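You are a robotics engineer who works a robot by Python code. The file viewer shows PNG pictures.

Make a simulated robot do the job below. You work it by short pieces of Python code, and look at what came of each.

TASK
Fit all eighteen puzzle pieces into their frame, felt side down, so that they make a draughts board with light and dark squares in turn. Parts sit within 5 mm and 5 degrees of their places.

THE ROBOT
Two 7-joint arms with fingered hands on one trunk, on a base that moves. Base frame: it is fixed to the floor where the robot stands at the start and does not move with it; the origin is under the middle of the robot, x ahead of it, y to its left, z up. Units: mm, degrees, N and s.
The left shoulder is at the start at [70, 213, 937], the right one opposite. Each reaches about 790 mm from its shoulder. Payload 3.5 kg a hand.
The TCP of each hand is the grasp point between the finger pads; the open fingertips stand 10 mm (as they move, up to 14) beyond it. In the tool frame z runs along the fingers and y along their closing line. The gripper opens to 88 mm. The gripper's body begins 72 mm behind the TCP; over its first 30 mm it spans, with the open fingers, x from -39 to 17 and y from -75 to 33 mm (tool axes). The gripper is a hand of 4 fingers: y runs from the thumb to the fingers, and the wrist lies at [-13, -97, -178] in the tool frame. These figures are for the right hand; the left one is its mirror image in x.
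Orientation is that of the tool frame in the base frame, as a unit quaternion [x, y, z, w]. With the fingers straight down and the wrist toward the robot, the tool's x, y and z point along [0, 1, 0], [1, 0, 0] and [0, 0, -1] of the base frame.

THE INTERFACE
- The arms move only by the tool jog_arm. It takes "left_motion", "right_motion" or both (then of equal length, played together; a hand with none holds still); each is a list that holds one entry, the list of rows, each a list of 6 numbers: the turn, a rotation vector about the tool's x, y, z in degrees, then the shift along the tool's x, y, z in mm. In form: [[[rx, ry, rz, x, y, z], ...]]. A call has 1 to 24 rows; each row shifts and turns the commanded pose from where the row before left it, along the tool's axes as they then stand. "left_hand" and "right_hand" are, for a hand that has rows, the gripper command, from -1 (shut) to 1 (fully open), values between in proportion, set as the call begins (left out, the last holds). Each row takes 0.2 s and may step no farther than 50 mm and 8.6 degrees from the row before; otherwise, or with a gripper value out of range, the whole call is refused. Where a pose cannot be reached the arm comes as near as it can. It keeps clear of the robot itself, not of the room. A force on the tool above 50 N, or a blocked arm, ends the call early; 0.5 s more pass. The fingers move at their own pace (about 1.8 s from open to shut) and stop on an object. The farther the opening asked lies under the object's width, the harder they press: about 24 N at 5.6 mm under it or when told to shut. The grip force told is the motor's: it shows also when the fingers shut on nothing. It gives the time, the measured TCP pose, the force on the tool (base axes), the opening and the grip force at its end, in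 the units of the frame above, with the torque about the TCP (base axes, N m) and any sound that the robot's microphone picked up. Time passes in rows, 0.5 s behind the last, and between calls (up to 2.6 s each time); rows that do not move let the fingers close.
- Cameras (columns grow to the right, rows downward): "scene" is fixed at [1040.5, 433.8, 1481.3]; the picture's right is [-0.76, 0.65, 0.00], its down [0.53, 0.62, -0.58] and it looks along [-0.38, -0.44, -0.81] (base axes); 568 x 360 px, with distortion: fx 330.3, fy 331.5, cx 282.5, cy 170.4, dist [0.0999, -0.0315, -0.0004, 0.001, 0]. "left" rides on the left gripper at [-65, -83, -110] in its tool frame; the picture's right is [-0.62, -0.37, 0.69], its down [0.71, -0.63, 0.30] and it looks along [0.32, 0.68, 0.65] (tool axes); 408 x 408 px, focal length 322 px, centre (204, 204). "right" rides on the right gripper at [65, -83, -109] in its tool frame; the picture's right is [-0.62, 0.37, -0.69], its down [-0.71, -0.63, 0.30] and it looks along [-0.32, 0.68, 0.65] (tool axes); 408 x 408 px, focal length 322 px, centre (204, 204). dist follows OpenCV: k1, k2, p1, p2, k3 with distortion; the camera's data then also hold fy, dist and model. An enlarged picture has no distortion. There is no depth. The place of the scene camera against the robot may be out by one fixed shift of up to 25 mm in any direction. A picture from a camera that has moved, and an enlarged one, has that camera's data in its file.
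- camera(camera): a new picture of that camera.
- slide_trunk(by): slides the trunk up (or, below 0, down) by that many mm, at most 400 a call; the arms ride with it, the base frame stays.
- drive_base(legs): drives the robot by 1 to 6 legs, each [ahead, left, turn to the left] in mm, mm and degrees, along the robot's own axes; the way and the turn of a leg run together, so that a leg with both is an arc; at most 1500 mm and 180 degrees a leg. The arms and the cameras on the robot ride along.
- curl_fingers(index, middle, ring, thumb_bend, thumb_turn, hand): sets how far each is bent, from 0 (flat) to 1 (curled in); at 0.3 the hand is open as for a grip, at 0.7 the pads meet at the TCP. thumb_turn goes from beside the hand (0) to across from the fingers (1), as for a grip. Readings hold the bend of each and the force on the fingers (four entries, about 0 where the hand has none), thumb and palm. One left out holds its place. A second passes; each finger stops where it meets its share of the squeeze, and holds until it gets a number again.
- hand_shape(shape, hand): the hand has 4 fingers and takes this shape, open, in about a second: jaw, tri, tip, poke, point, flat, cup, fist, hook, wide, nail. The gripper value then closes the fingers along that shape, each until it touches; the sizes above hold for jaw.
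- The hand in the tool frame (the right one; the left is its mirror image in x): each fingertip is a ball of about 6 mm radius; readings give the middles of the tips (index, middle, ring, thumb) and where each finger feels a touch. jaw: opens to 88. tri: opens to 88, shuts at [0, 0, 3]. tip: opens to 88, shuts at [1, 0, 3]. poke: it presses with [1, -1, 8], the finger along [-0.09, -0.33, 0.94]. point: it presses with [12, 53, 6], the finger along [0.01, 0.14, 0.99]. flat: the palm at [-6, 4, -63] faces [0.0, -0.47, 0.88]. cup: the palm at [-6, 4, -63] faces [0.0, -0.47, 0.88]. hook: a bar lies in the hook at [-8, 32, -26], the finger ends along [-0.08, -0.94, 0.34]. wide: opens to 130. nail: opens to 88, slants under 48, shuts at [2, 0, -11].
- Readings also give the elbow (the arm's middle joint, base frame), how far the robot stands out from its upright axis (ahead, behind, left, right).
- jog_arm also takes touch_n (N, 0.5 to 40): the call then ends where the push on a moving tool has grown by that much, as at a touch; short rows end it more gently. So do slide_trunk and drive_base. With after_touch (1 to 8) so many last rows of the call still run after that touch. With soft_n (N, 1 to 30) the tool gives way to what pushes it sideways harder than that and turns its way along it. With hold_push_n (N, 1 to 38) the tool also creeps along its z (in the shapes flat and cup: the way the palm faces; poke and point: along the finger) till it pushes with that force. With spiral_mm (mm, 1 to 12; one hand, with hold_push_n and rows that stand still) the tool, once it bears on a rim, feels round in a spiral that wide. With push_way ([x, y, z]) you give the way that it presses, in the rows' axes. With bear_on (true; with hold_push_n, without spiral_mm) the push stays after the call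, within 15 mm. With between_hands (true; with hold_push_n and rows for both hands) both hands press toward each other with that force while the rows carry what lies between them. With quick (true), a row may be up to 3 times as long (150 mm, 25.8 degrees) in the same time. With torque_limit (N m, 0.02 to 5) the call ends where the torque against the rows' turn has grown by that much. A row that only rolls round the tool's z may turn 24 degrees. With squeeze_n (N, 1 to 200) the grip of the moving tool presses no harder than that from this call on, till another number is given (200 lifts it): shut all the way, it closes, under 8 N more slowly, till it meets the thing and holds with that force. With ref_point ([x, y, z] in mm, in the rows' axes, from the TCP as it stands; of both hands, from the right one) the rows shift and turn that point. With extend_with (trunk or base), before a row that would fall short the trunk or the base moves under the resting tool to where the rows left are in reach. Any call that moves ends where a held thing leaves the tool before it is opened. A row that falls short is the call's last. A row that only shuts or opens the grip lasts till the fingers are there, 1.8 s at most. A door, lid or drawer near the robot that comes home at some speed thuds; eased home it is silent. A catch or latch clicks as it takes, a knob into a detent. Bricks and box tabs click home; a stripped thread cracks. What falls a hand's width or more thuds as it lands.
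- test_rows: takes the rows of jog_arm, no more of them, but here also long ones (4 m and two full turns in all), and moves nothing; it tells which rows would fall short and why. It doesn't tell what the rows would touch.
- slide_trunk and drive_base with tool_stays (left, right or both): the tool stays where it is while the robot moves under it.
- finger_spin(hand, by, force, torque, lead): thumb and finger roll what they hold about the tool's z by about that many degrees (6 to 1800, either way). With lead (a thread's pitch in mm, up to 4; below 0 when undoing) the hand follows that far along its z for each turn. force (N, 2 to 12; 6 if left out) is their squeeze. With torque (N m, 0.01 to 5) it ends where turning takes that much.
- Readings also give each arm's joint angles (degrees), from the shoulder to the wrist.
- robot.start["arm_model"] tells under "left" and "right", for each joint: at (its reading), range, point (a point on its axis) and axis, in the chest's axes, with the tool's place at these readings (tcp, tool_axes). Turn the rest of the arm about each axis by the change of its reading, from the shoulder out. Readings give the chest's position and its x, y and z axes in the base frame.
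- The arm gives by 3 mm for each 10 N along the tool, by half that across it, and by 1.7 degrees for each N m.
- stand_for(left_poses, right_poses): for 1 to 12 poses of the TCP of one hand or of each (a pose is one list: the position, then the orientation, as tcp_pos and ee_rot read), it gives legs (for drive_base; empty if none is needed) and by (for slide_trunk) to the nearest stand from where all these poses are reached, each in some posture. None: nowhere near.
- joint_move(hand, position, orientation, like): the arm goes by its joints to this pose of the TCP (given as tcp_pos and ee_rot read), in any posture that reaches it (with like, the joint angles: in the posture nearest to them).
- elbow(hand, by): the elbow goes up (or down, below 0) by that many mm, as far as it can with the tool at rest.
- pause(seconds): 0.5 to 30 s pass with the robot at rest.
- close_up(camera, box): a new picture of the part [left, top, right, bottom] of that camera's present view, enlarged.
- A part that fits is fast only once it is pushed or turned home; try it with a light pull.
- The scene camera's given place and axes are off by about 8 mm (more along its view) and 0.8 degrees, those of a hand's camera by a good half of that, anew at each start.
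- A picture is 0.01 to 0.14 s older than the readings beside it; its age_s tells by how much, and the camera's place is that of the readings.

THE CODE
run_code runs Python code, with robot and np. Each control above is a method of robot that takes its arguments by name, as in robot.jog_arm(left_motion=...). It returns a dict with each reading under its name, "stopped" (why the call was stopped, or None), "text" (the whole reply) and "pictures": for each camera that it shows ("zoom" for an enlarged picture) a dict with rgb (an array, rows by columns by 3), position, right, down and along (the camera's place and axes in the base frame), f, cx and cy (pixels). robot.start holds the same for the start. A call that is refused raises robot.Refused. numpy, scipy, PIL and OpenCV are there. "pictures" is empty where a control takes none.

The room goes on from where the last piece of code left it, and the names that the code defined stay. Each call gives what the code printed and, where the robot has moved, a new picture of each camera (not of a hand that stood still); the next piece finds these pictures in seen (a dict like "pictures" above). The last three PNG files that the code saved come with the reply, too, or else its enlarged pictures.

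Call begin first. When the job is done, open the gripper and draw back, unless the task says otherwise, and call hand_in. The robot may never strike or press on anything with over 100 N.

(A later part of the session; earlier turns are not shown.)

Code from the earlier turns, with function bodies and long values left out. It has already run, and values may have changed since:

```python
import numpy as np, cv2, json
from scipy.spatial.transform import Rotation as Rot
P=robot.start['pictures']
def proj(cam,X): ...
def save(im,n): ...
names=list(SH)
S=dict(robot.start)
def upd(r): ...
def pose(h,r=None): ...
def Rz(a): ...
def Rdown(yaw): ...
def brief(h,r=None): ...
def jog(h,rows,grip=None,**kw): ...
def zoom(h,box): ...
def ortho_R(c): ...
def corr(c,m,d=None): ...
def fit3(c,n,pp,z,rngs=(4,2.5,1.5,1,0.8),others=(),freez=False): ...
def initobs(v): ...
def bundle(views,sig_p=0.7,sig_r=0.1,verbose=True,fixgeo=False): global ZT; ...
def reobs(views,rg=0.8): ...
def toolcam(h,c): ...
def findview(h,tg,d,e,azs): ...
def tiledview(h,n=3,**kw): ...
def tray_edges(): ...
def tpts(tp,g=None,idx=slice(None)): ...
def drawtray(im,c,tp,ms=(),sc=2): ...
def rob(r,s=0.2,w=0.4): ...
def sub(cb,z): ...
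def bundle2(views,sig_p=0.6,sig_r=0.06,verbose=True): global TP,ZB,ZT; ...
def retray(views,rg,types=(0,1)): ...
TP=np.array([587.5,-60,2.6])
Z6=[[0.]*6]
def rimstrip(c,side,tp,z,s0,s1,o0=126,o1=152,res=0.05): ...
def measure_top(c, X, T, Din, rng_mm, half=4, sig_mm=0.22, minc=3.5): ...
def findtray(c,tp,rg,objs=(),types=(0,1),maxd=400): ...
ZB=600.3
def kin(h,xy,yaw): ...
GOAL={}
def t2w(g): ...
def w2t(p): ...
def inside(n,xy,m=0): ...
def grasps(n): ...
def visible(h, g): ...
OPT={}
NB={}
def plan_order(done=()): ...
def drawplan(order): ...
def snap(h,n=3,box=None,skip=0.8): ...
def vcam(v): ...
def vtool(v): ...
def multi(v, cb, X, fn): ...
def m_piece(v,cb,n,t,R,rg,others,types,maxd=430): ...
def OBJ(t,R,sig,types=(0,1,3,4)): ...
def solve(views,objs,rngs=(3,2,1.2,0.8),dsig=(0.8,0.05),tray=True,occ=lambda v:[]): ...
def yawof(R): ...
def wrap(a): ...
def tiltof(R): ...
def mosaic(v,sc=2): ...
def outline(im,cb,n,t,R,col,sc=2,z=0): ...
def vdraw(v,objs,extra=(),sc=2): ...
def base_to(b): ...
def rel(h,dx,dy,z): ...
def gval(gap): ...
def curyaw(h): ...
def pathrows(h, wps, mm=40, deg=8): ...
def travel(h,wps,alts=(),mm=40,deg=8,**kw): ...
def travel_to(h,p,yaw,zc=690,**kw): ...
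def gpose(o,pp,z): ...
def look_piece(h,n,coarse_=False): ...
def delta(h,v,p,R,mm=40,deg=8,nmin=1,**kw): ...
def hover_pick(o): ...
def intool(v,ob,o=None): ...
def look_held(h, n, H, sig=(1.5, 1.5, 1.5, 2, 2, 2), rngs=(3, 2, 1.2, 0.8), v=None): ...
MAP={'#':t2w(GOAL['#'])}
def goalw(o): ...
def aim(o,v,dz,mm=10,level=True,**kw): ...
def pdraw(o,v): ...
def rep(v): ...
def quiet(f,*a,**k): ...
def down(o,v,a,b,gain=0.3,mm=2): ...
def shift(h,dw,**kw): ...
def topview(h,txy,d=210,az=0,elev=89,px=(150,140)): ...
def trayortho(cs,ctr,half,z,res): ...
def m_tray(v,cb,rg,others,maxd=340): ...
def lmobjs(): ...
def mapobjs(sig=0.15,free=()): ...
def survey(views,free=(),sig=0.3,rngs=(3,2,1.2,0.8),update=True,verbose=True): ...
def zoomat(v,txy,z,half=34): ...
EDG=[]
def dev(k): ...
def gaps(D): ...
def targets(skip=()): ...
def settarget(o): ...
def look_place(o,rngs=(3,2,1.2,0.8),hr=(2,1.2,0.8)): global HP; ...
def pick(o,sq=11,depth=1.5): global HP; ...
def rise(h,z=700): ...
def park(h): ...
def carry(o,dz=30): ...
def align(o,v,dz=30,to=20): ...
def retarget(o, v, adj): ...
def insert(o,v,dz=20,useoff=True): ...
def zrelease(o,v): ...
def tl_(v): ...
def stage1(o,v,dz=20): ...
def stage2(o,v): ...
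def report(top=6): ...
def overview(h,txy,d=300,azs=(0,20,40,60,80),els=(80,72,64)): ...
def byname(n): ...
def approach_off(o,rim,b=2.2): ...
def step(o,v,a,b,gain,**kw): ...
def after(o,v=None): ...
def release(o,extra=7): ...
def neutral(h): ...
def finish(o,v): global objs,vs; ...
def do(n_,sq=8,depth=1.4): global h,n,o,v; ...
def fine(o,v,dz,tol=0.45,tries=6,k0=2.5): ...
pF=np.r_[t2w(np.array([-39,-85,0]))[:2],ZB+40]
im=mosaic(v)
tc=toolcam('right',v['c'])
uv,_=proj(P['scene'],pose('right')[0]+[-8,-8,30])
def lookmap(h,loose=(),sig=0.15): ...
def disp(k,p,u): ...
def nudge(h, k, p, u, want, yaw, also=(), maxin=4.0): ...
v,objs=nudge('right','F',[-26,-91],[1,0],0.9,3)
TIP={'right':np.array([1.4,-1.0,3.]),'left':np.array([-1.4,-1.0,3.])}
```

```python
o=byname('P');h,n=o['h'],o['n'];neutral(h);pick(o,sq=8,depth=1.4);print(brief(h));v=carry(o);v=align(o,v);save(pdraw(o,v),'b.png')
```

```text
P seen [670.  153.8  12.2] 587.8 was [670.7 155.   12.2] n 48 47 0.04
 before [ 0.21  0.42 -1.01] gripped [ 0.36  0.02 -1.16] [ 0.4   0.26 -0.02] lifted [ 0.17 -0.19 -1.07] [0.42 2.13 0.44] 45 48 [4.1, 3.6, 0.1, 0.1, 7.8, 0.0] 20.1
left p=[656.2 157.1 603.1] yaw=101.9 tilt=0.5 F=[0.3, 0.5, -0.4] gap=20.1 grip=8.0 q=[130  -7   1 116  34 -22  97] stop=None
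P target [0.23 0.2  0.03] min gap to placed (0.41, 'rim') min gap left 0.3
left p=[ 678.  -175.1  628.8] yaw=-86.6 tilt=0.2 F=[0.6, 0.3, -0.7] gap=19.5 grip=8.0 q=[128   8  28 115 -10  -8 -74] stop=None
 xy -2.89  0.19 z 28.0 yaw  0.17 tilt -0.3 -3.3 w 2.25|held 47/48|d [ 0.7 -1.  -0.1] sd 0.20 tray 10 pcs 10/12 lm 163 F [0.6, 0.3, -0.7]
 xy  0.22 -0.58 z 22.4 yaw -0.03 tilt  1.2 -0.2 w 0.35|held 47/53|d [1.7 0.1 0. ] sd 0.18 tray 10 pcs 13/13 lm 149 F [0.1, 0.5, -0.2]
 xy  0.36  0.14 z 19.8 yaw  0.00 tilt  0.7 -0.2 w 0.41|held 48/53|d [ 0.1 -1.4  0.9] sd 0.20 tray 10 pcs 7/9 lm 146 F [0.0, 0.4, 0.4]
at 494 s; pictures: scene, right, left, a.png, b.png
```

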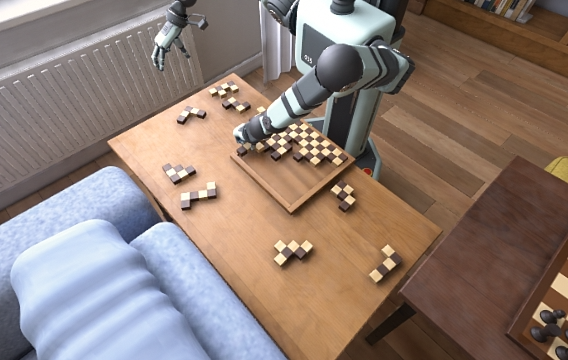

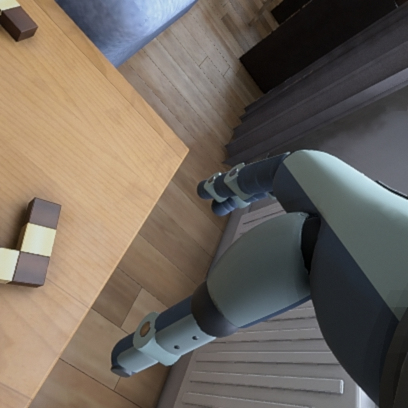

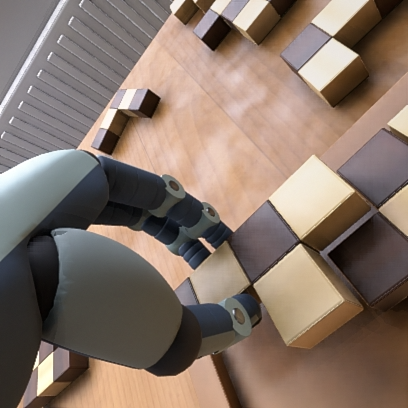

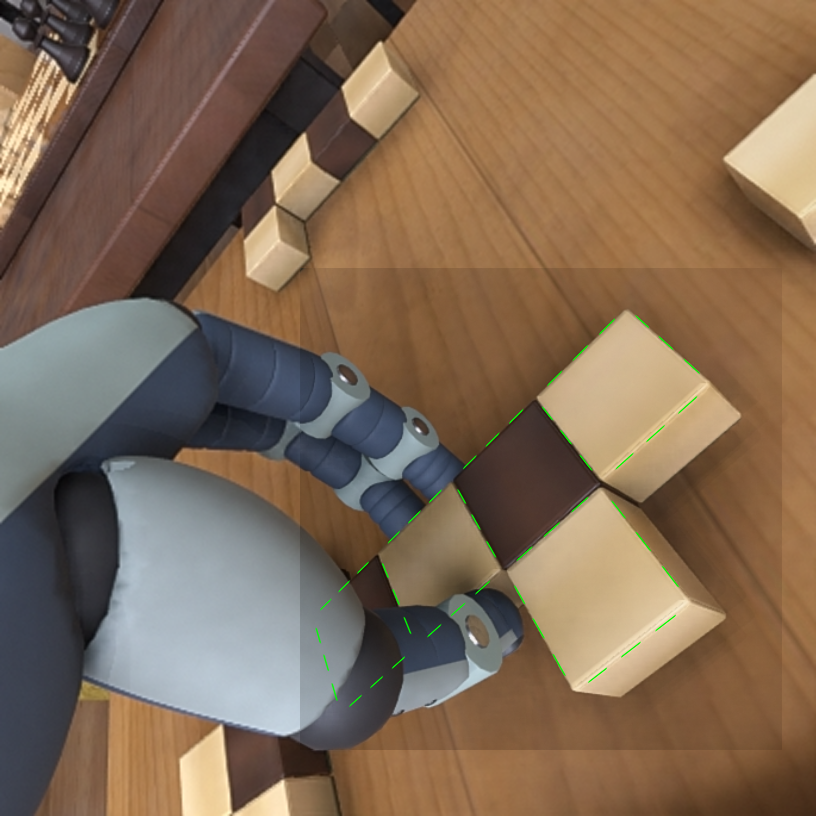

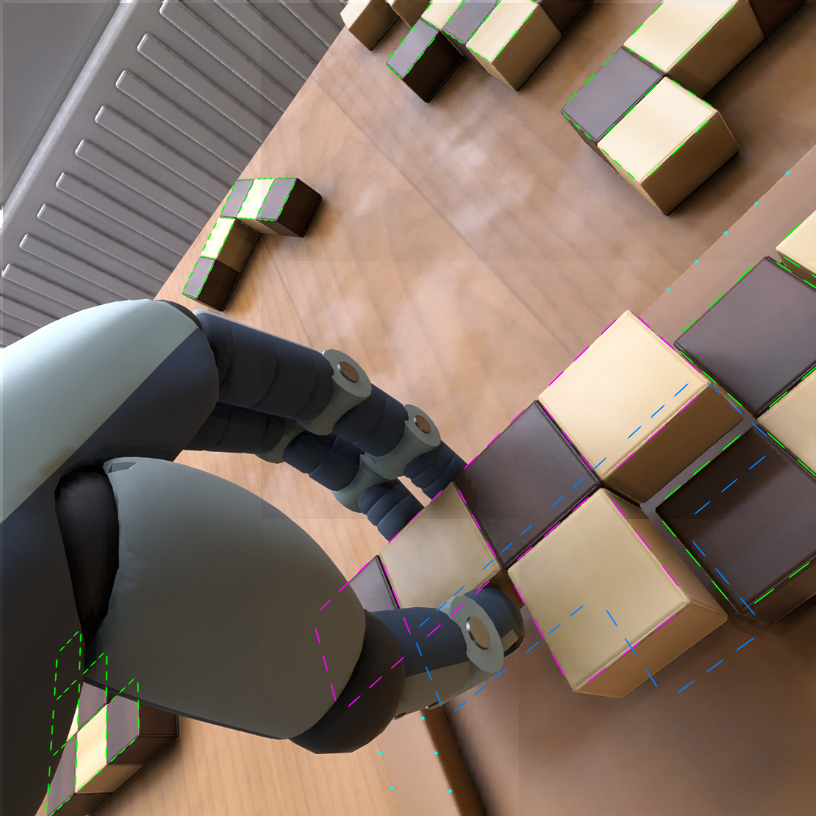

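```python
o['tgt']=np.array([-0.15,0.15,0.]);v=finish(o,v)
```

```text
stage 1 offset [ 1.83 -1.14  0.08] gap 1.93 release at 2.8
 xy  0.32  0.36 z 20.7 yaw -0.04 tilt  0.9 -0.3 w 0.56|held 49/54|d [-1.1 -1.4  0.6] sd 0.17 tray 9 pcs 15/15 lm 149 F [0.3, 0.0, -0.2]
 xy  0.07 -0.32 z 12.7 yaw  0.07 tilt  0.3 -0.5 w 0.31|held 46/52|d [-0.4 -0.3  0.9] sd 0.20 tray 8 pcs 7/9 lm 137 F [1.0, 0.6, -0.9]
 stage 2 offset [0.08 0.61 0.15] gap 0.22 rim 0.68
 xy  0.06 -0.35 z 12.8 yaw  0.10 tilt  0.2 -0.5 w 0.37|held 50/51|d [-0.1 -1.3  0.2] sd 0.19 tray 8 pcs 10/11 lm 142 F [-1.1, -0.8, -0.1]
 xy -0.24 -0.47 z 12.8 yaw -0.08 tilt  0.2 -0.4 w 0.49|held 46/53|d [-0.2 -1.3  0.2] sd 0.18 tray 8 pcs 11/12 lm 141 F [-0.3, 0.4, -0.4]
 xy  0.22  0.05 z 12.7 yaw  0.04 tilt  0.3 -0.3 w 0.29|held 47/54|d [-0.2  0.   0.2] sd 0.19 tray 9 pcs 11/11 lm 137 F [-0.6, 0.3, -0.1]
 xy -0.11  0.02 z  4.3 yaw  0.38 tilt -0.4 -3.6 w 0.75|held 38/45|d [ 1.  -0.9 -0.2] sd 0.21 tray 15 pcs 8/10 lm 124 F [-1.6, -0.8, 1.3]
  CONTACT? None in-hand turn [0.6 3.3 0.4] slip 0.77
NOT RELEASED
at 498 s; pictures: scene, left, a.png
```

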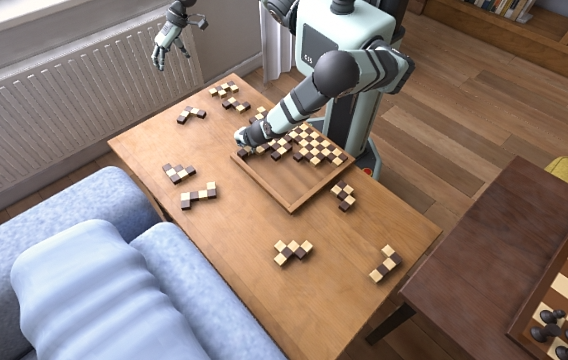

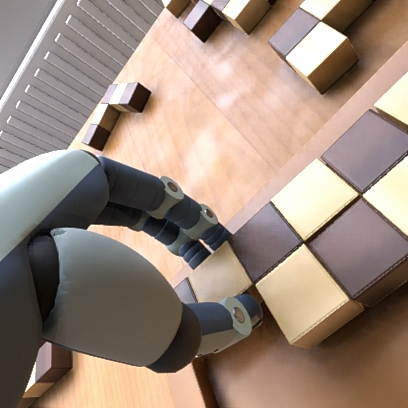

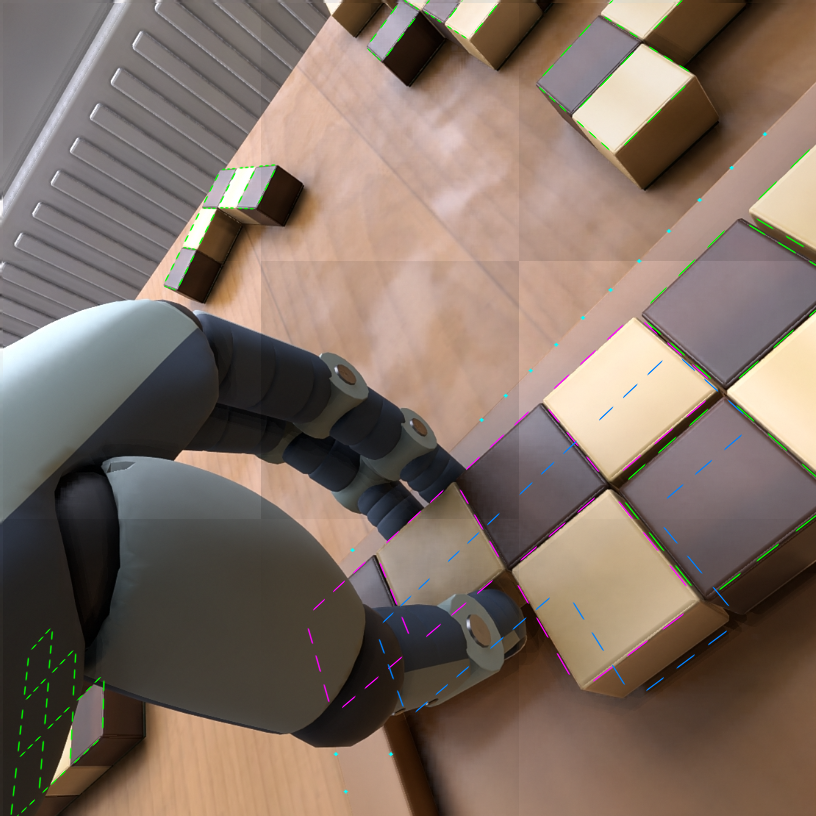

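```python
shift(h,Rz(TP[2])@[-1.1,0,0.5]);upd(robot.pause(seconds=0.5));v=look_place(o,hr=(3,2,1.2,0.8));save(pdraw(o,v),'a.png')
```

```text
xy  0.01  0.00 z  4.5 yaw  1.01 tilt -0.7 -4.4 w 1.12|held 43/45|d [ 0.9 -0.9 -0.2] sd 0.20 tray 15 pcs 10/12 lm 125 F [0.3, -0.3, 0.2]
at 499 s; pictures: scene, a.png
```

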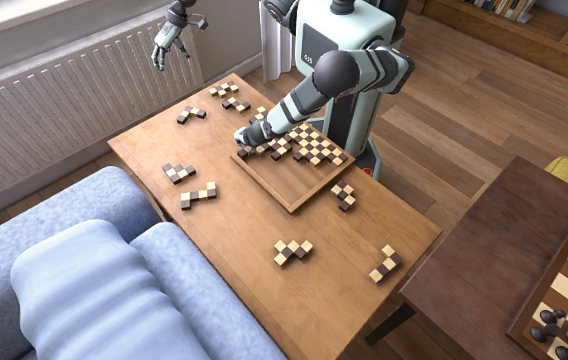

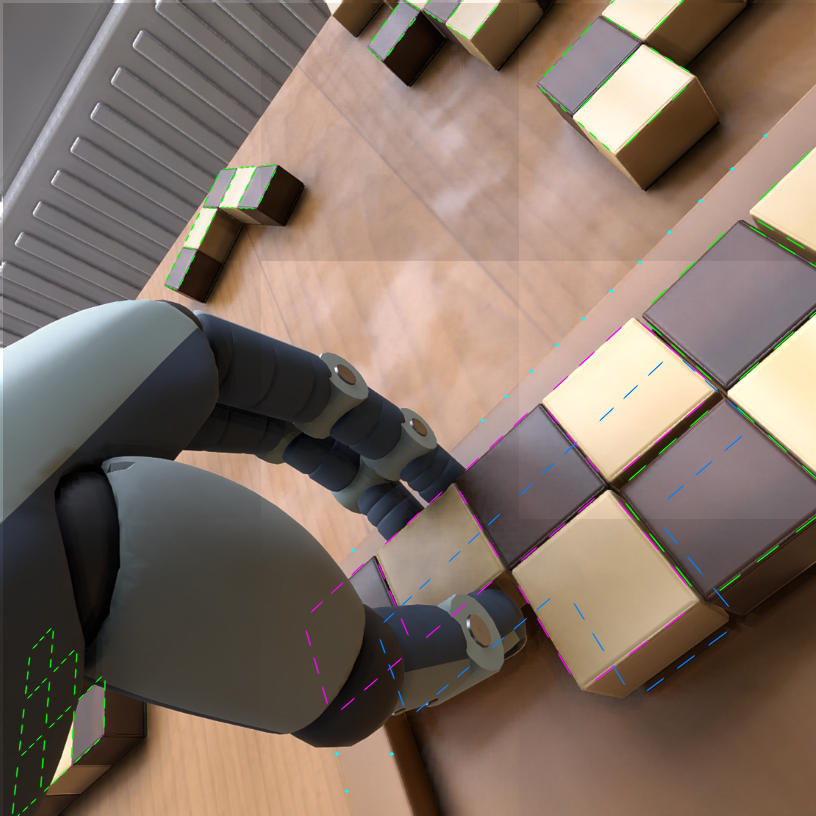

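```python
def relevel(o,v,dz_to,gain=0.9,gxy=0.6):
    t,R=v['held'];e=v['e'];Q=Rz(TP[2]);c=t+R@[0,0,-12.]
    dR=Rot.from_rotvec(np.radians(Q@(-gain*np.r_[v['tl'][:2],0])+[0,0,-0.6*e[3]])).as_matrix()
    G=goalw(o);sh=np.r_[gxy*(G[:2]-c[:2]),ZB+dz_to-t[2]];p0,R0_=vtool(v)
    delta(o['h'],v,c+sh+dR@(p0-c),dR@R0_,mm=2,deg=1.5);return look_place(o,hr=(3,2,1.2,0.8))
o['adj']=np.array([-0.75,0.7,0.1])
v=relevel(o,v,10.5);
if np.abs(v['tl'][:2]).max()>0.9: v=relevel(o,v,10.5)
v=fine(o,v,10.5,tol=0.45,tries=4);v=down(o,v,10.5,5.5,gain=0.25);save(pdraw(o,v),'a.png')
```

```text
xy  1.54  0.83 z 11.0 yaw -0.86 tilt -0.3  1.5 w 1.55|held 45/49|d [ 0.6 -0.2  0.6] sd 0.19 tray 15 pcs 6/8 lm 133 F [0.6, 0.0, -0.7]
 xy  0.60 -0.04 z 10.2 yaw -1.04 tilt -0.2  0.7 w 0.85|held 45/49|d [-0.4 -1.1  0.6] sd 0.19 tray 14 pcs 6/8 lm 130 F [-0.5, -0.4, 0.2]
 xy  0.31 -0.14 z 10.5 yaw -0.82 tilt -0.2  1.0 w 0.77|held 45/49|d [ 0.4 -0.1 -0.1] sd 0.19 tray 14 pcs 6/8 lm 132 F [0.1, 0.0, -0.3]
 xy  0.28 -0.30 z 10.7 yaw -0.67 tilt -0.2  1.0 w 0.82|held 43/49|d [ 0.4 -0.2  0. ] sd 0.18 tray 14 pcs 6/8 lm 129 F [-0.1, 0.3, -0.1]
 xy -1.21  0.11 z 10.0 yaw  0.30 tilt -0.0  1.1 w 1.55|held 44/49|d [-0.4 -0.8  0.8] sd 0.23 tray 15 pcs 3/5 lm 129 F [-0.3, 0.2, 0.1]
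 xy -0.01 -0.40 z 10.5 yaw  0.31 tilt  0.1  1.3 w 0.58|held 46/49|d [-0.3  0.1  0.1] sd 0.21 tray 14 pcs 2/6 lm 128 F [-0.9, 0.2, -0.7]
 xy -0.38 -0.56 z  5.6 yaw  0.48 tilt -0.1  1.1 w 0.89|held 44/47|d [-0.3 -0.5  0.5] sd 0.22 tray 15 pcs 3/7 lm 116 F [0.7, -0.1, -0.3]
at 503 s; pictures: scene, left, a.png
```

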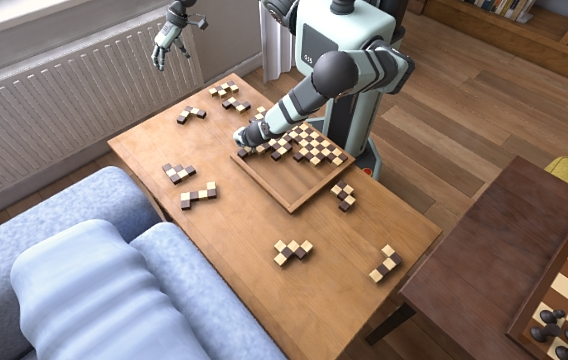

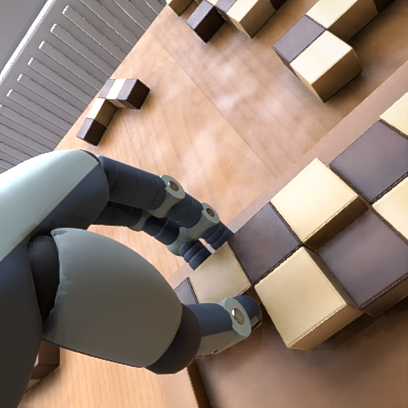

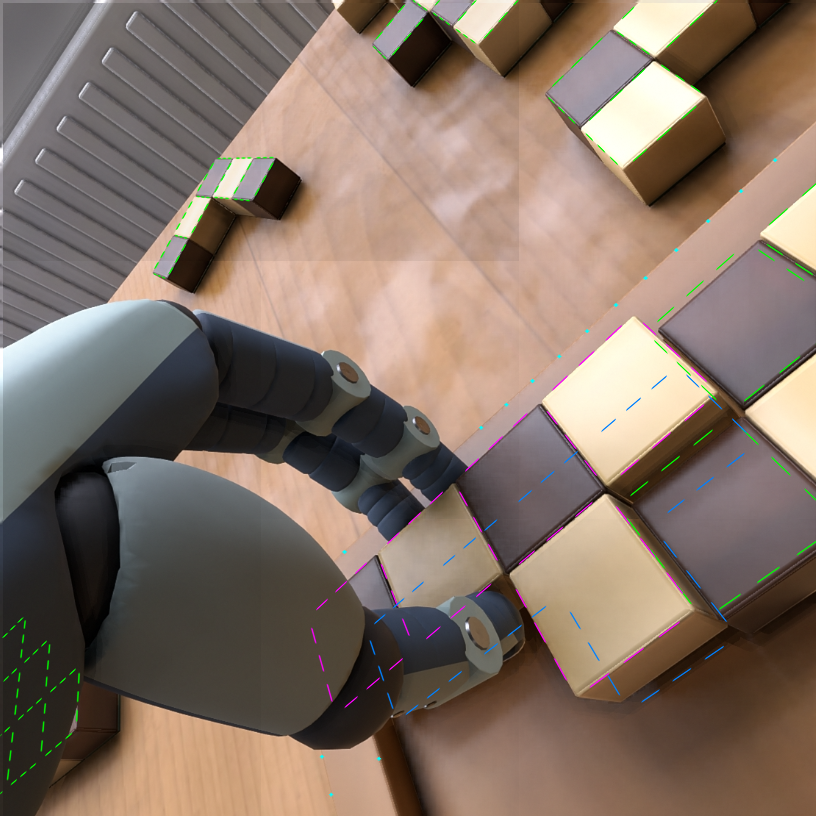

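```python
v=down(o,v,5.5,3.2,gain=0.25)
if not v['bad']:
    v=retarget(o,v,np.array([-0.3,0.3,0.]));v=fine(o,v,3.2,tol=0.6,tries=3);release(o);vs,objs=after(o,v)
```

```text
xy -0.17  0.70 z  3.8 yaw -0.02 tilt  0.1  1.1 w 0.74|held 48/49|d [-0.1 -1.2  0.3] sd 0.22 tray 15 pcs 3/6 lm 112 F [1.0, -0.1, -0.6]
 xy -0.83  0.62 z  3.4 yaw -0.02 tilt -0.0  1.0 w 1.04|held 44/47|d [-0.1 -1.3  0.1] sd 0.22 tray 15 pcs 3/7 lm 113 F [-0.4, 0.1, -0.3]
 xy  0.13 -0.28 z  3.2 yaw -0.11 tilt -0.0  1.3 w 0.37|held 46/49|d [-0.9 -0.4  0.2] sd 0.21 tray 14 pcs 3/9 lm 111 F [-0.6, 0.2, -0.8]
 released left p=[ 679.5 -175.4  601.5] yaw=-86.2 tilt=5.2 F=[-0.2, -1.3, 0.2] gap=31.7 grip=0.0 q=[122   8  27 110 -11 -13 -73] stop=None
  tray (76, 0.21) lm {'C': 3, 'D': 34, 'G': 57, 'I': 46, 'J': 49} [array([-0.1, -0.8, -0.1]), array([-1.2, -0.8,  0. ])]
  P height -0.62 tilt 0.5 n 77/82 FLAT=True
  B: dx 0.21 dy 0.25 dyaw -0.23 dz 0.00 tilt 0.0 sd 0.50 0.34 n 2/2
  F: dx -0.79 dy 1.05 dyaw 0.33 dz -0.00 tilt 0.0 sd 0.21 0.14 n 12/19
  O: dx -0.44 dy 0.12 dyaw 0.61 dz 0.00 tilt 0.0 sd 0.32 0.39 n 2/2
  P: dx -0.30 dy -0.33 dyaw 0.14 dz -0.01 tilt 0.0 sd 0.12 0.11 n 79/82
  tray (76, 0.26) lm {'C': 2, 'D': 34, 'G': 55, 'I': 48, 'J': 49} [array([-0. , -0.8, -0.1]), array([-1.3, -0.7,  0.3])]
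tightest future gaps [('F-M', 0.16), ('H-Q', 0.3), ('H-K', 0.33), ('M-O', 0.42), ('Q-rim', 0.47), ('K-J', 0.59)]
tightest present gaps [('R-rim', -0.24), ('F-O', -0.16), ('A-rim', -0.11), ('#-R', -0.06), ('B-O', 0.05), ('A-L', 0.06)]
  landed minus target [-0.15 -0.48  0.14]
at 521 s; pictures: scene, left, b.png
```

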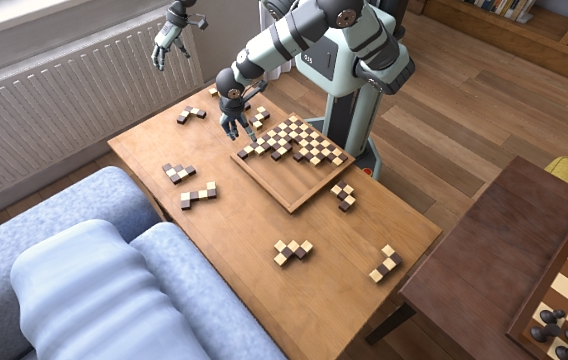

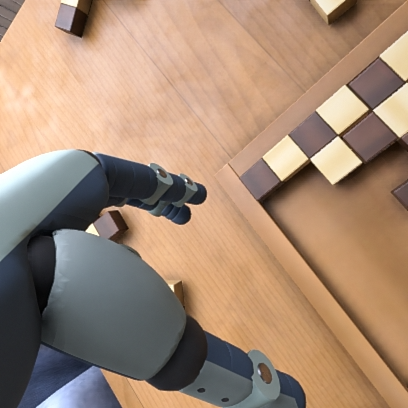

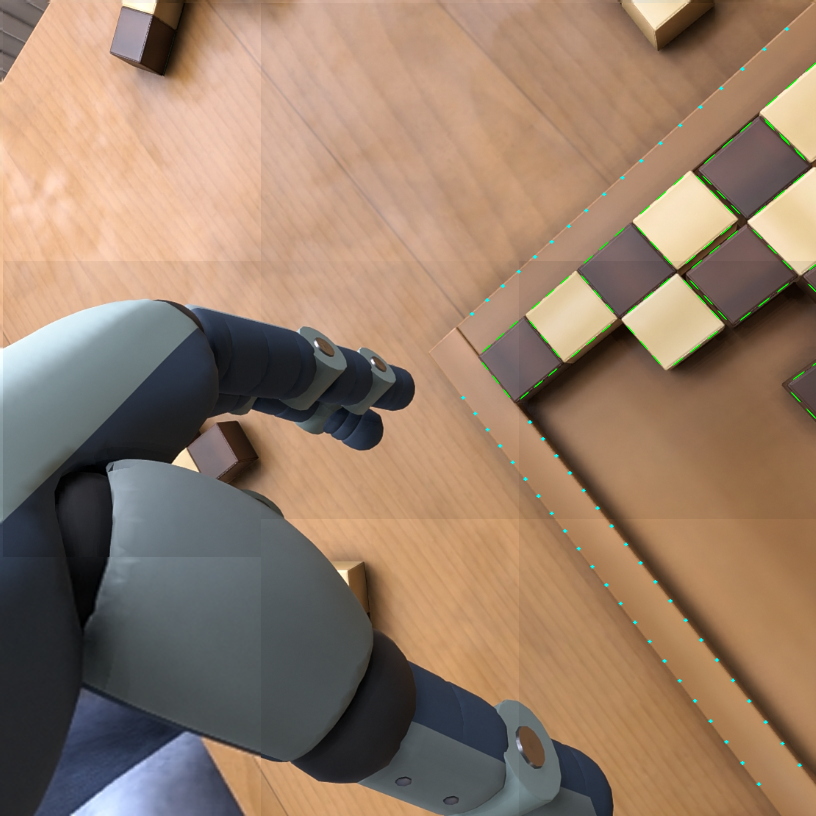

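```python
park('left');base_to([100,0]);neutral('right');jog('right',Z6*2,grip=1)
def fullsurvey(h,pts=((-60,-40),(40,-60),(-30,50)),sig=0.6):
    vs=[x for x in[overview(h,p,d=290,azs=a) for p,a in zip(pts,[(20,0,40),(40,20,60),(70,50,30),(60,40,20)])] if x]
    objs=survey(vs,sig=sig);report();save(np.hstack([vdraw(x,{k:objs[k] for k in MAP}) for x in vs[:2]]),'a.png');return vs
vs=fullsurvey('right')
def plan_order(done=(),drop=0.9,tight=0.7):
    ns=[n for n in names if n not in done];N=len(ns);M=np.arange(1<<N);bit={n:1<<i for i,n in enumerate(ns)}
    def anyof(st):
        if st&({'#'}|set(done)): return np.ones(len(M),bool)
        return (M&sum(bit[k] for k in st if k in bit))>0
    CO=[];AR=[]
    for n in ns:
        c=np.array([o['cost']+np.where(anyof(o['blk']),drop,0.3*('rim' in o['blk'])) for o in OPT[n]],np.float32)
        t={d:anyof(NB[n][d]) for d in NB[n]};tr={d:t[d]|('rim' in NB[n][d]) for d in NB[n]}
        CO.append(c.min(0)+tight*(t[1,0]&t[-1,0])+tight*(t[0,1]&t[0,-1])+0.2*(tr[1,0]&tr[-1,0])+0.2*(tr[0,1]&tr[0,-1]));AR.append(c.argmin(0))
    V=np.full(len(M),1e9);V[0]=0;LAST=np.zeros(len(M),int)
    for m in M[1:]:
        for i in range(N):
            if m>>i&1:
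                x=V[m^(1<<i)]+CO[i][m^(1<<i)]
                if x<V[m]: V[m]=x;LAST[m]=i
    m=len(M)-1;order=[]
    while m: i=LAST[m];m^=1<<i;order.append(OPT[ns[i]][AR[i][m]])
    order=order[::-1];pl=set(done)|{'#'}
    for o in order:
        n=o['n'];t={d:bool(NB[n][d]&pl) for d in NB[n]}
        print(n,o['h'],'w',o['w'],'lat %.0f alo %.0f'%(o['lat'],o['alo']),'yaw %.0f>%.0f'%(o['yp'],o['yq']),o['b1'],o['b2'],'k %.2f %.2f'%(o['c1'],o['c2']),'vis',o['vis'],'blk',o['blk']&(pl|{'rim'}),'tight',int(t[1,0]&t[-1,0]),int(t[0,1]&t[0,-1]))
        pl.add(n)
    print(V[-1]);return order
ORDER=plan_order([k for k in MAP if k!='#']);save(drawplan(ORDER),'b.png')
```

```text
#: dx 0.12 dy -0.14 dyaw 0.00 dz 0.00 tilt 0.0 sd 0.12 0.13 n 6/6
  R: dx -0.73 dy -0.34 dyaw 0.20 dz -0.00 tilt 0.0 sd 0.11 0.13 n 41/44
  E: dx -0.38 dy 0.12 dyaw -0.25 dz 0.00 tilt 0.0 sd 0.17 0.14 n 23/23
  H: dx -0.82 dy 0.62 dyaw 0.47 dz 0.00 tilt 0.0 sd 0.10 0.10 n 98/102
  L: dx -0.08 dy 0.53 dyaw 0.77 dz 0.00 tilt 0.0 sd 0.12 0.12 n 34/35
  A: dx -0.27 dy 0.66 dyaw 0.28 dz 0.00 tilt 0.0 sd 0.13 0.15 n 21/21
  B: dx -0.01 dy 0.10 dyaw 0.03 dz -0.00 tilt 0.0 sd 0.12 0.11 n 41/41
  F: dx -0.94 dy 1.09 dyaw 0.55 dz -0.01 tilt 0.0 sd 0.12 0.11 n 57/59
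  O: dx -0.86 dy 0.26 dyaw 0.75 dz 0.01 tilt 0.0 sd 0.10 0.10 n 108/118
  P: dx -0.24 dy -0.20 dyaw 0.25 dz 0.00 tilt 0.0 sd 0.13 0.10 n 63/68
  tray (64, 0.16) lm {'C': 9, 'I': 62, 'J': 22, 'Q': 41} [array([ 0.4, -0.3, -1. ]), array([-0. , -1. ,  0.4]), array([-0.5, -0.3,  0.9])]
tightest future gaps [('F-M', 0.27), ('H-Q', 0.38), ('H-K', 0.45), ('C-O', 0.47), ('P-M', 0.52), ('Q-rim', 0.53)]
tightest present gaps [('R-rim', -0.15), ('#-R', 0.01), ('A-rim', 0.12), ('B-F', 0.21), ('E-H', 0.22), ('P-rim', 0.24)]
K right w 1 lat -5 alo 9 yaw -97>93 [120.   0.] [180.  40.] k 0.32 0.20 vis 3.75 blk set() tight 0 0
Q left w 2 lat -3 alo -9 yaw 6>-87 [ -40. -120.] [ 80. -40.] k 0.19 0.15 vis 2.5 blk {'R', 'H', 'rim'} tight 0 0
D right w 2 lat 5 alo 4 yaw 89>93 [360. -20.] [240. -20.] k 0.13 0.16 vis 3.75 blk set() tight 0 0
M left w 2 lat 16 alo 9 yaw 95>-87 [ 340. -160.] [ 240. -160.] k 0.77 0.26 vis 4.5 blk {'D', 'P'} tight 1 1
J right w 1 lat 3 alo 0 yaw 1>3 [-20. -20.] [ 40. 120.] k 0.11 0.49 vis 2.25 blk {'Q'} tight 0 0
I right w 1 lat 3 alo 0 yaw 87>3 [ 60. -40.] [120. 120.] k 0.12 0.35 vis 2.25 blk {'K'} tight 0 0
N left w 1 lat 1 alo -5 yaw -92>-87 [140. -20.] [200. -40.] k 0.12 0.14 vis 3.0 blk {'rim'} tight 0 0
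G right w 1 lat 7 alo 16 yaw -61>93 [200.  20.] [240.  60.] k 0.19 0.25 vis 2.75 blk {'N', 'I'} tight 0 1
C right w 1 lat -6 alo 0 yaw 60>93 [360. -20.] [140. -20.] k 0.12 0.16 vis 3.25 blk {'K', 'H', 'O'} tight 1 1
19.97658635377884
at 543 s; pictures: scene, right, left, a.png, b.png
```

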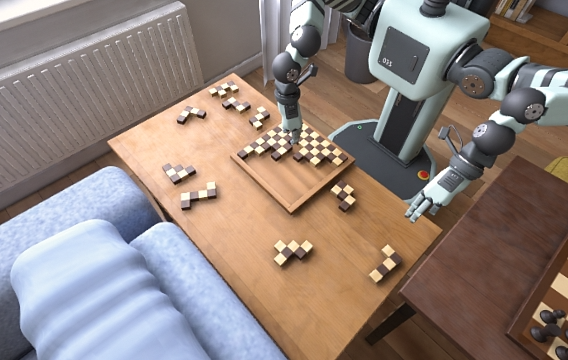

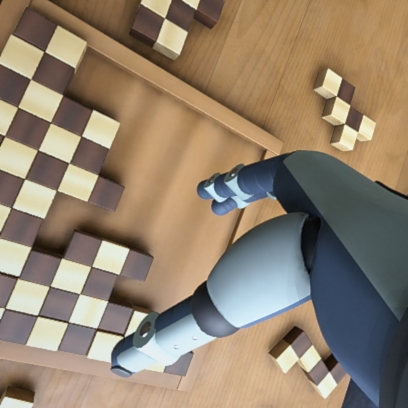

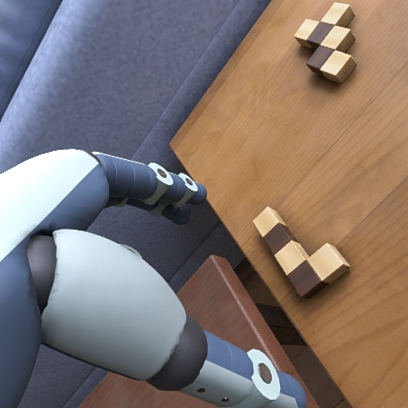

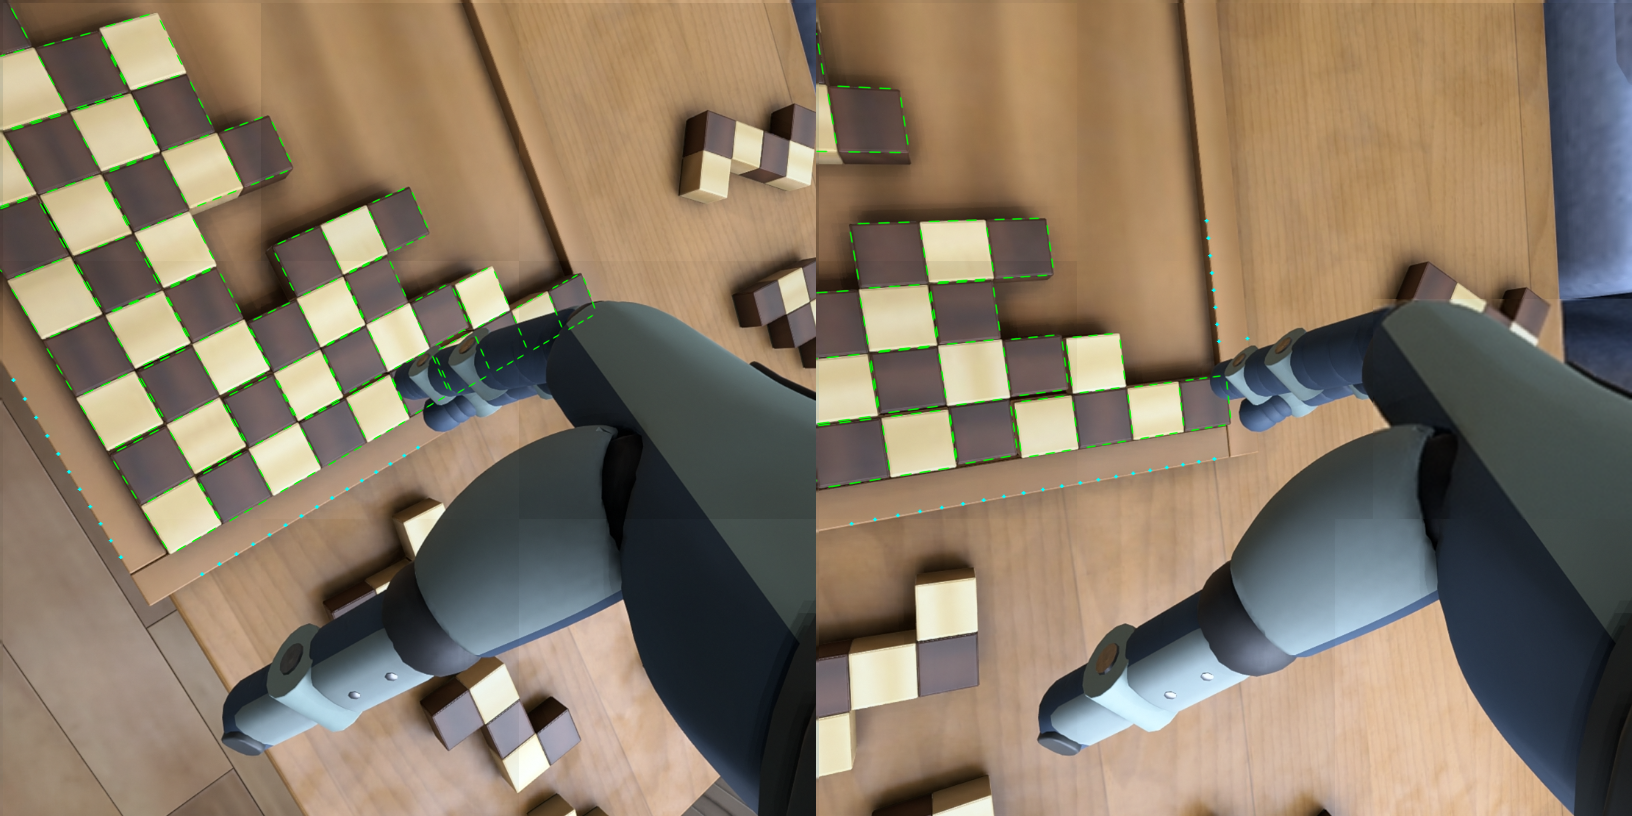

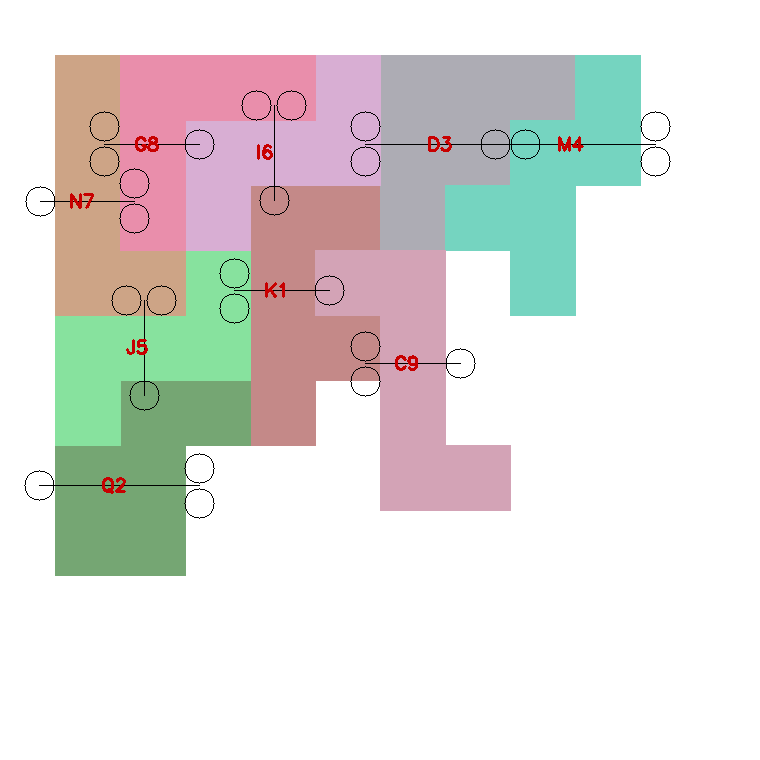

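```python
def room(n):
    o=dict(n=n,tgt=np.zeros(3));off,mg,_=approach_off(o,False);D={k:dev(k) for k in MAP};D[n]=off;g=gaps(D);w={}
    for x,(a,b,d,p) in zip(g,EDG):
        if n in(a,b):
            k=a if b==n else b;u=d if a==n else -d
            if k in MAP or k=='rim': w.setdefault((k,int(u[0]),int(u[1])),[]).append(x)
    print(n,'best offset',np.round(off,2),'min',round(mg,2),{k:round(float(min(x)),2) for k,x in w.items()})
for k in 'CMQ': room(k)
for k in 'DKJIM':
    for x in OPT[k][:7]: print(k,x['h'],'w',x['w'],'lat %.0f alo %.0f'%(x['lat'],x['alo']),'yaw %.0f>%.0f'%(x['yp'],x['yq']),'k %.2f %.2f'%(x['c1'],x['c2']),x['vis'],x['blk'],round(x['cost'],2))
```

```text
C best offset [-0.83  0.8   0.4 ] min 0.49 {('H', 0, 1): 1.11, ('O', 1, 0): 0.49, ('H', -1, 0): 0.69, ('L', -1, 0): 0.88, ('O', 0, -1): 1.11}
M best offset [0.75 1.33 0.34] min 0.7 {('F', 0, -1): 0.72, ('F', -1, 0): 2.87, ('O', 0, 1): 0.7, ('rim', 1, 0): -0.29, ('O', -1, 0): 2.57, ('P', -1, 0): 2.19, ('P', 0, -1): 2.48}
Q best offset [0.64 1.52 0.  ] min 1.78 {('H', -1, 0): 2.72, ('H', 0, -1): 1.78, ('rim', 0, 1): -0.87, ('R', 0, -1): 2.71, ('R', -1, 0): 2.36}
D right w 2 lat 5 alo 4 yaw 89>93 k 0.13 0.16 3.75 {'M', 'I'} 0.61
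D right w 2 lat -5 alo 4 yaw -1>3 k 0.15 0.24 3.5 {'M', 'rim'} 0.61
D right w 2 lat -9 alo 4 yaw -1>3 k 0.14 0.24 3.75 {'M', 'rim'} 0.74
D right w 2 lat -12 alo 4 yaw -1>3 k 0.14 0.23 4.5 {'M', 'rim'} 0.87
D right w 2 lat -15 alo 4 yaw -1>3 k 0.14 0.23 4.75 {'M', 'rim'} 1.0
D right w 2 lat 9 alo 4 yaw 89>93 k 0.13 0.16 3.0 {'K', 'M', 'I'} 1.04
D right w 2 lat 12 alo 4 yaw 89>93 k 0.13 0.16 2.75 {'K', 'M', 'I'} 1.32
K right w 1 lat -5 alo 9 yaw -97>93 k 0.32 0.20 3.75 {'C', 'J'} 0.58
K right w 1 lat -9 alo 9 yaw -97>93 k 0.32 0.20 3.75 {'C', 'J', 'I'} 0.71
K right w 1 lat -12 alo 9 yaw -97>93 k 0.32 0.20 4.0 {'C', 'J', 'I'} 0.84
K right w 2 lat 11 alo -4 yaw -97>93 k 0.32 0.19 3.25 {'C', 'J'} 1.16
K right w 2 lat 14 alo -4 yaw -97>93 k 0.31 0.19 3.25 {'C', 'J'} 1.29
K right w 2 lat 17 alo -4 yaw -97>93 k 0.31 0.19 2.5 {'C', 'J', 'Q'} 1.87
K right w 2 lat 24 alo -4 yaw -97>93 k 0.34 0.19 2.5 {'C', 'J', 'Q'} 2.13
J right w 1 lat 3 alo 0 yaw 1>3 k 0.11 0.49 2.25 {'Q', 'N'} 1.09
J right w 3 lat -0 alo 0 yaw 91>93 k 0.12 0.23 2.25 {'K', 'rim'} 2.15
J right w 1 lat 3 alo 0 yaw 181>3 k 0.97 0.49 2.25 {'Q', 'N'} 2.19
J right w 3 lat 6 alo 0 yaw 91>93 k 0.12 0.22 2.25 {'K', 'rim'} 2.21
J right w 3 lat 3 alo 0 yaw 91>93 k 0.12 0.22 2.0 {'K', 'rim'} 2.23
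J right w 1 lat 23 alo 26 yaw 91>93 k 0.12 0.24 2.0 {'Q', 'rim'} 2.33
J right w 3 lat -0 alo 0 yaw -89>93 k 0.36 0.23 2.25 {'K', 'rim'} 2.35
I right w 1 lat 3 alo 0 yaw 87>3 k 0.12 0.35 2.25 {'K', 'G'} 0.96
I right w 1 lat 3 alo 0 yaw -93>3 k 0.58 0.35 2.25 {'K', 'G'} 1.32
I right w 3 lat 0 alo 0 yaw -3>93 k 0.14 0.20 2.25 {'D', 'G'} 2.25
I right w 3 lat 6 alo 0 yaw -3>93 k 0.14 0.19 2.25 {'D', 'G'} 2.31
I right w 3 lat 3 alo 0 yaw -3>93 k 0.14 0.20 2.0 {'D', 'G'} 2.33
I right w 1 lat 23 alo 26 yaw -3>93 k 0.15 0.21 2.0 {'K', 'G'} 2.43
I right w 2 lat 20 alo -13 yaw 87>3 k 0.12 0.38 1.75 {'K', 'J', 'G'} 2.52
M left w 2 lat 16 alo 9 yaw 95>-87 k 0.77 0.26 4.5 {'D', 'P'} 1.93
M left w 2 lat 13 alo 9 yaw 95>-87 k 0.77 0.26 3.75 {'D', 'P'} 2.0
M left w 2 lat 20 alo 9 yaw 95>-87 k 0.77 0.26 4.75 {'D', 'P'} 2.06
M left w 2 lat -16 alo -17 yaw 95>-87 k 0.91 0.23 1.5 {'D', 'P', 'F'} 3.52
M left w 2 lat -20 alo -17 yaw 95>-87 k 0.92 0.23 1.5 {'F', 'P', 'C', 'D'} 3.67
M left w 2 lat -22 alo 26 yaw -175>3 k 0.91 0.70 3.0 {'P', 'rim'} 3.72
at 543 s; pictures: none, as the robot has not moved
```

```python
neutral('right');base_to([40,40]);upd(robot.hand_shape(shape='poke',hand='right'));upd(robot.pause(seconds=1))
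v,objs=nudge('right','O',[-26,-39],[1,0],0.35,15,also=['F']);save(vdraw(v,{k:objs[k] for k in MAP}),'a.png')
rise('right',680);base_to([140,-20])
v,objs=nudge('right','F',[39,-78],[0,-1],0.2,93,also=['O']);save(vdraw(v,{k:objs[k] for k in MAP}),'b.png')
for k in 'CM': room(k)
```

```text
nudge O: at -0.96, want 0.35, n 18
   adv 3.0 at -0.98 dev [-0.78  0.38  0.66] n 18 F -0.9
   adv 4.2 at -0.49 dev [-0.35  0.3   0.47] n 18 F -0.8
   adv 5.0 at -0.46 dev [-0.32  0.29  0.48] n 18 F 0.2
   adv 5.9 at 0.55 dev [ 0.46  0.3  -0.28] n 19 F -0.6
   after [ 0.54  0.34 -0.21]
 nudge F: at -0.80, want 0.2, n 19
   adv 3.0 at -0.59 dev [-0.27  0.81 -0.48] n 18 F -0.1
   adv 3.8 at -0.59 dev [-0.28  0.82 -0.52] n 18 F 0.2
   adv 4.6 at -0.68 dev [-0.34  0.9  -0.47] n 18 F -0.0
   adv 5.5 at -0.67 dev [-0.31  0.9  -0.49] n 18 F -0.9
   adv 6.3 at -0.65 dev [-0.28  0.86 -0.47] n 18 F -0.1
   adv 7.2 at -0.48 dev [-0.98  0.79 -0.68] n 16 F -0.2
   adv 7.9 at -0.65 dev [-0.35  0.9  -0.56] n 18 F -0.1
   adv 8.7 at 0.59 dev [-0.17 -0.1  -1.07] n 18 F -1.0
   after [-0.23 -0.06 -0.85]
C best offset [0.12 0.66 0.26] min 1.13 {('H', 0, 1): 1.13, ('O', 1, 0): 1.42, ('H', -1, 0): 1.61, ('L', -1, 0): 1.74, ('O', 0, -1): 1.14}
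M best offset [1.87 0.36 0.56] min 0.9 {('F', 0, -1): 1.13, ('F', -1, 0): 2.38, ('O', 0, 1): 0.9, ('rim', 1, 0): -1.54, ('O', -1, 0): 1.68, ('P', -1, 0): 3.35, ('P', 0, -1): 1.41}
at 619 s; pictures: scene, right, left, a.png, b.png
```

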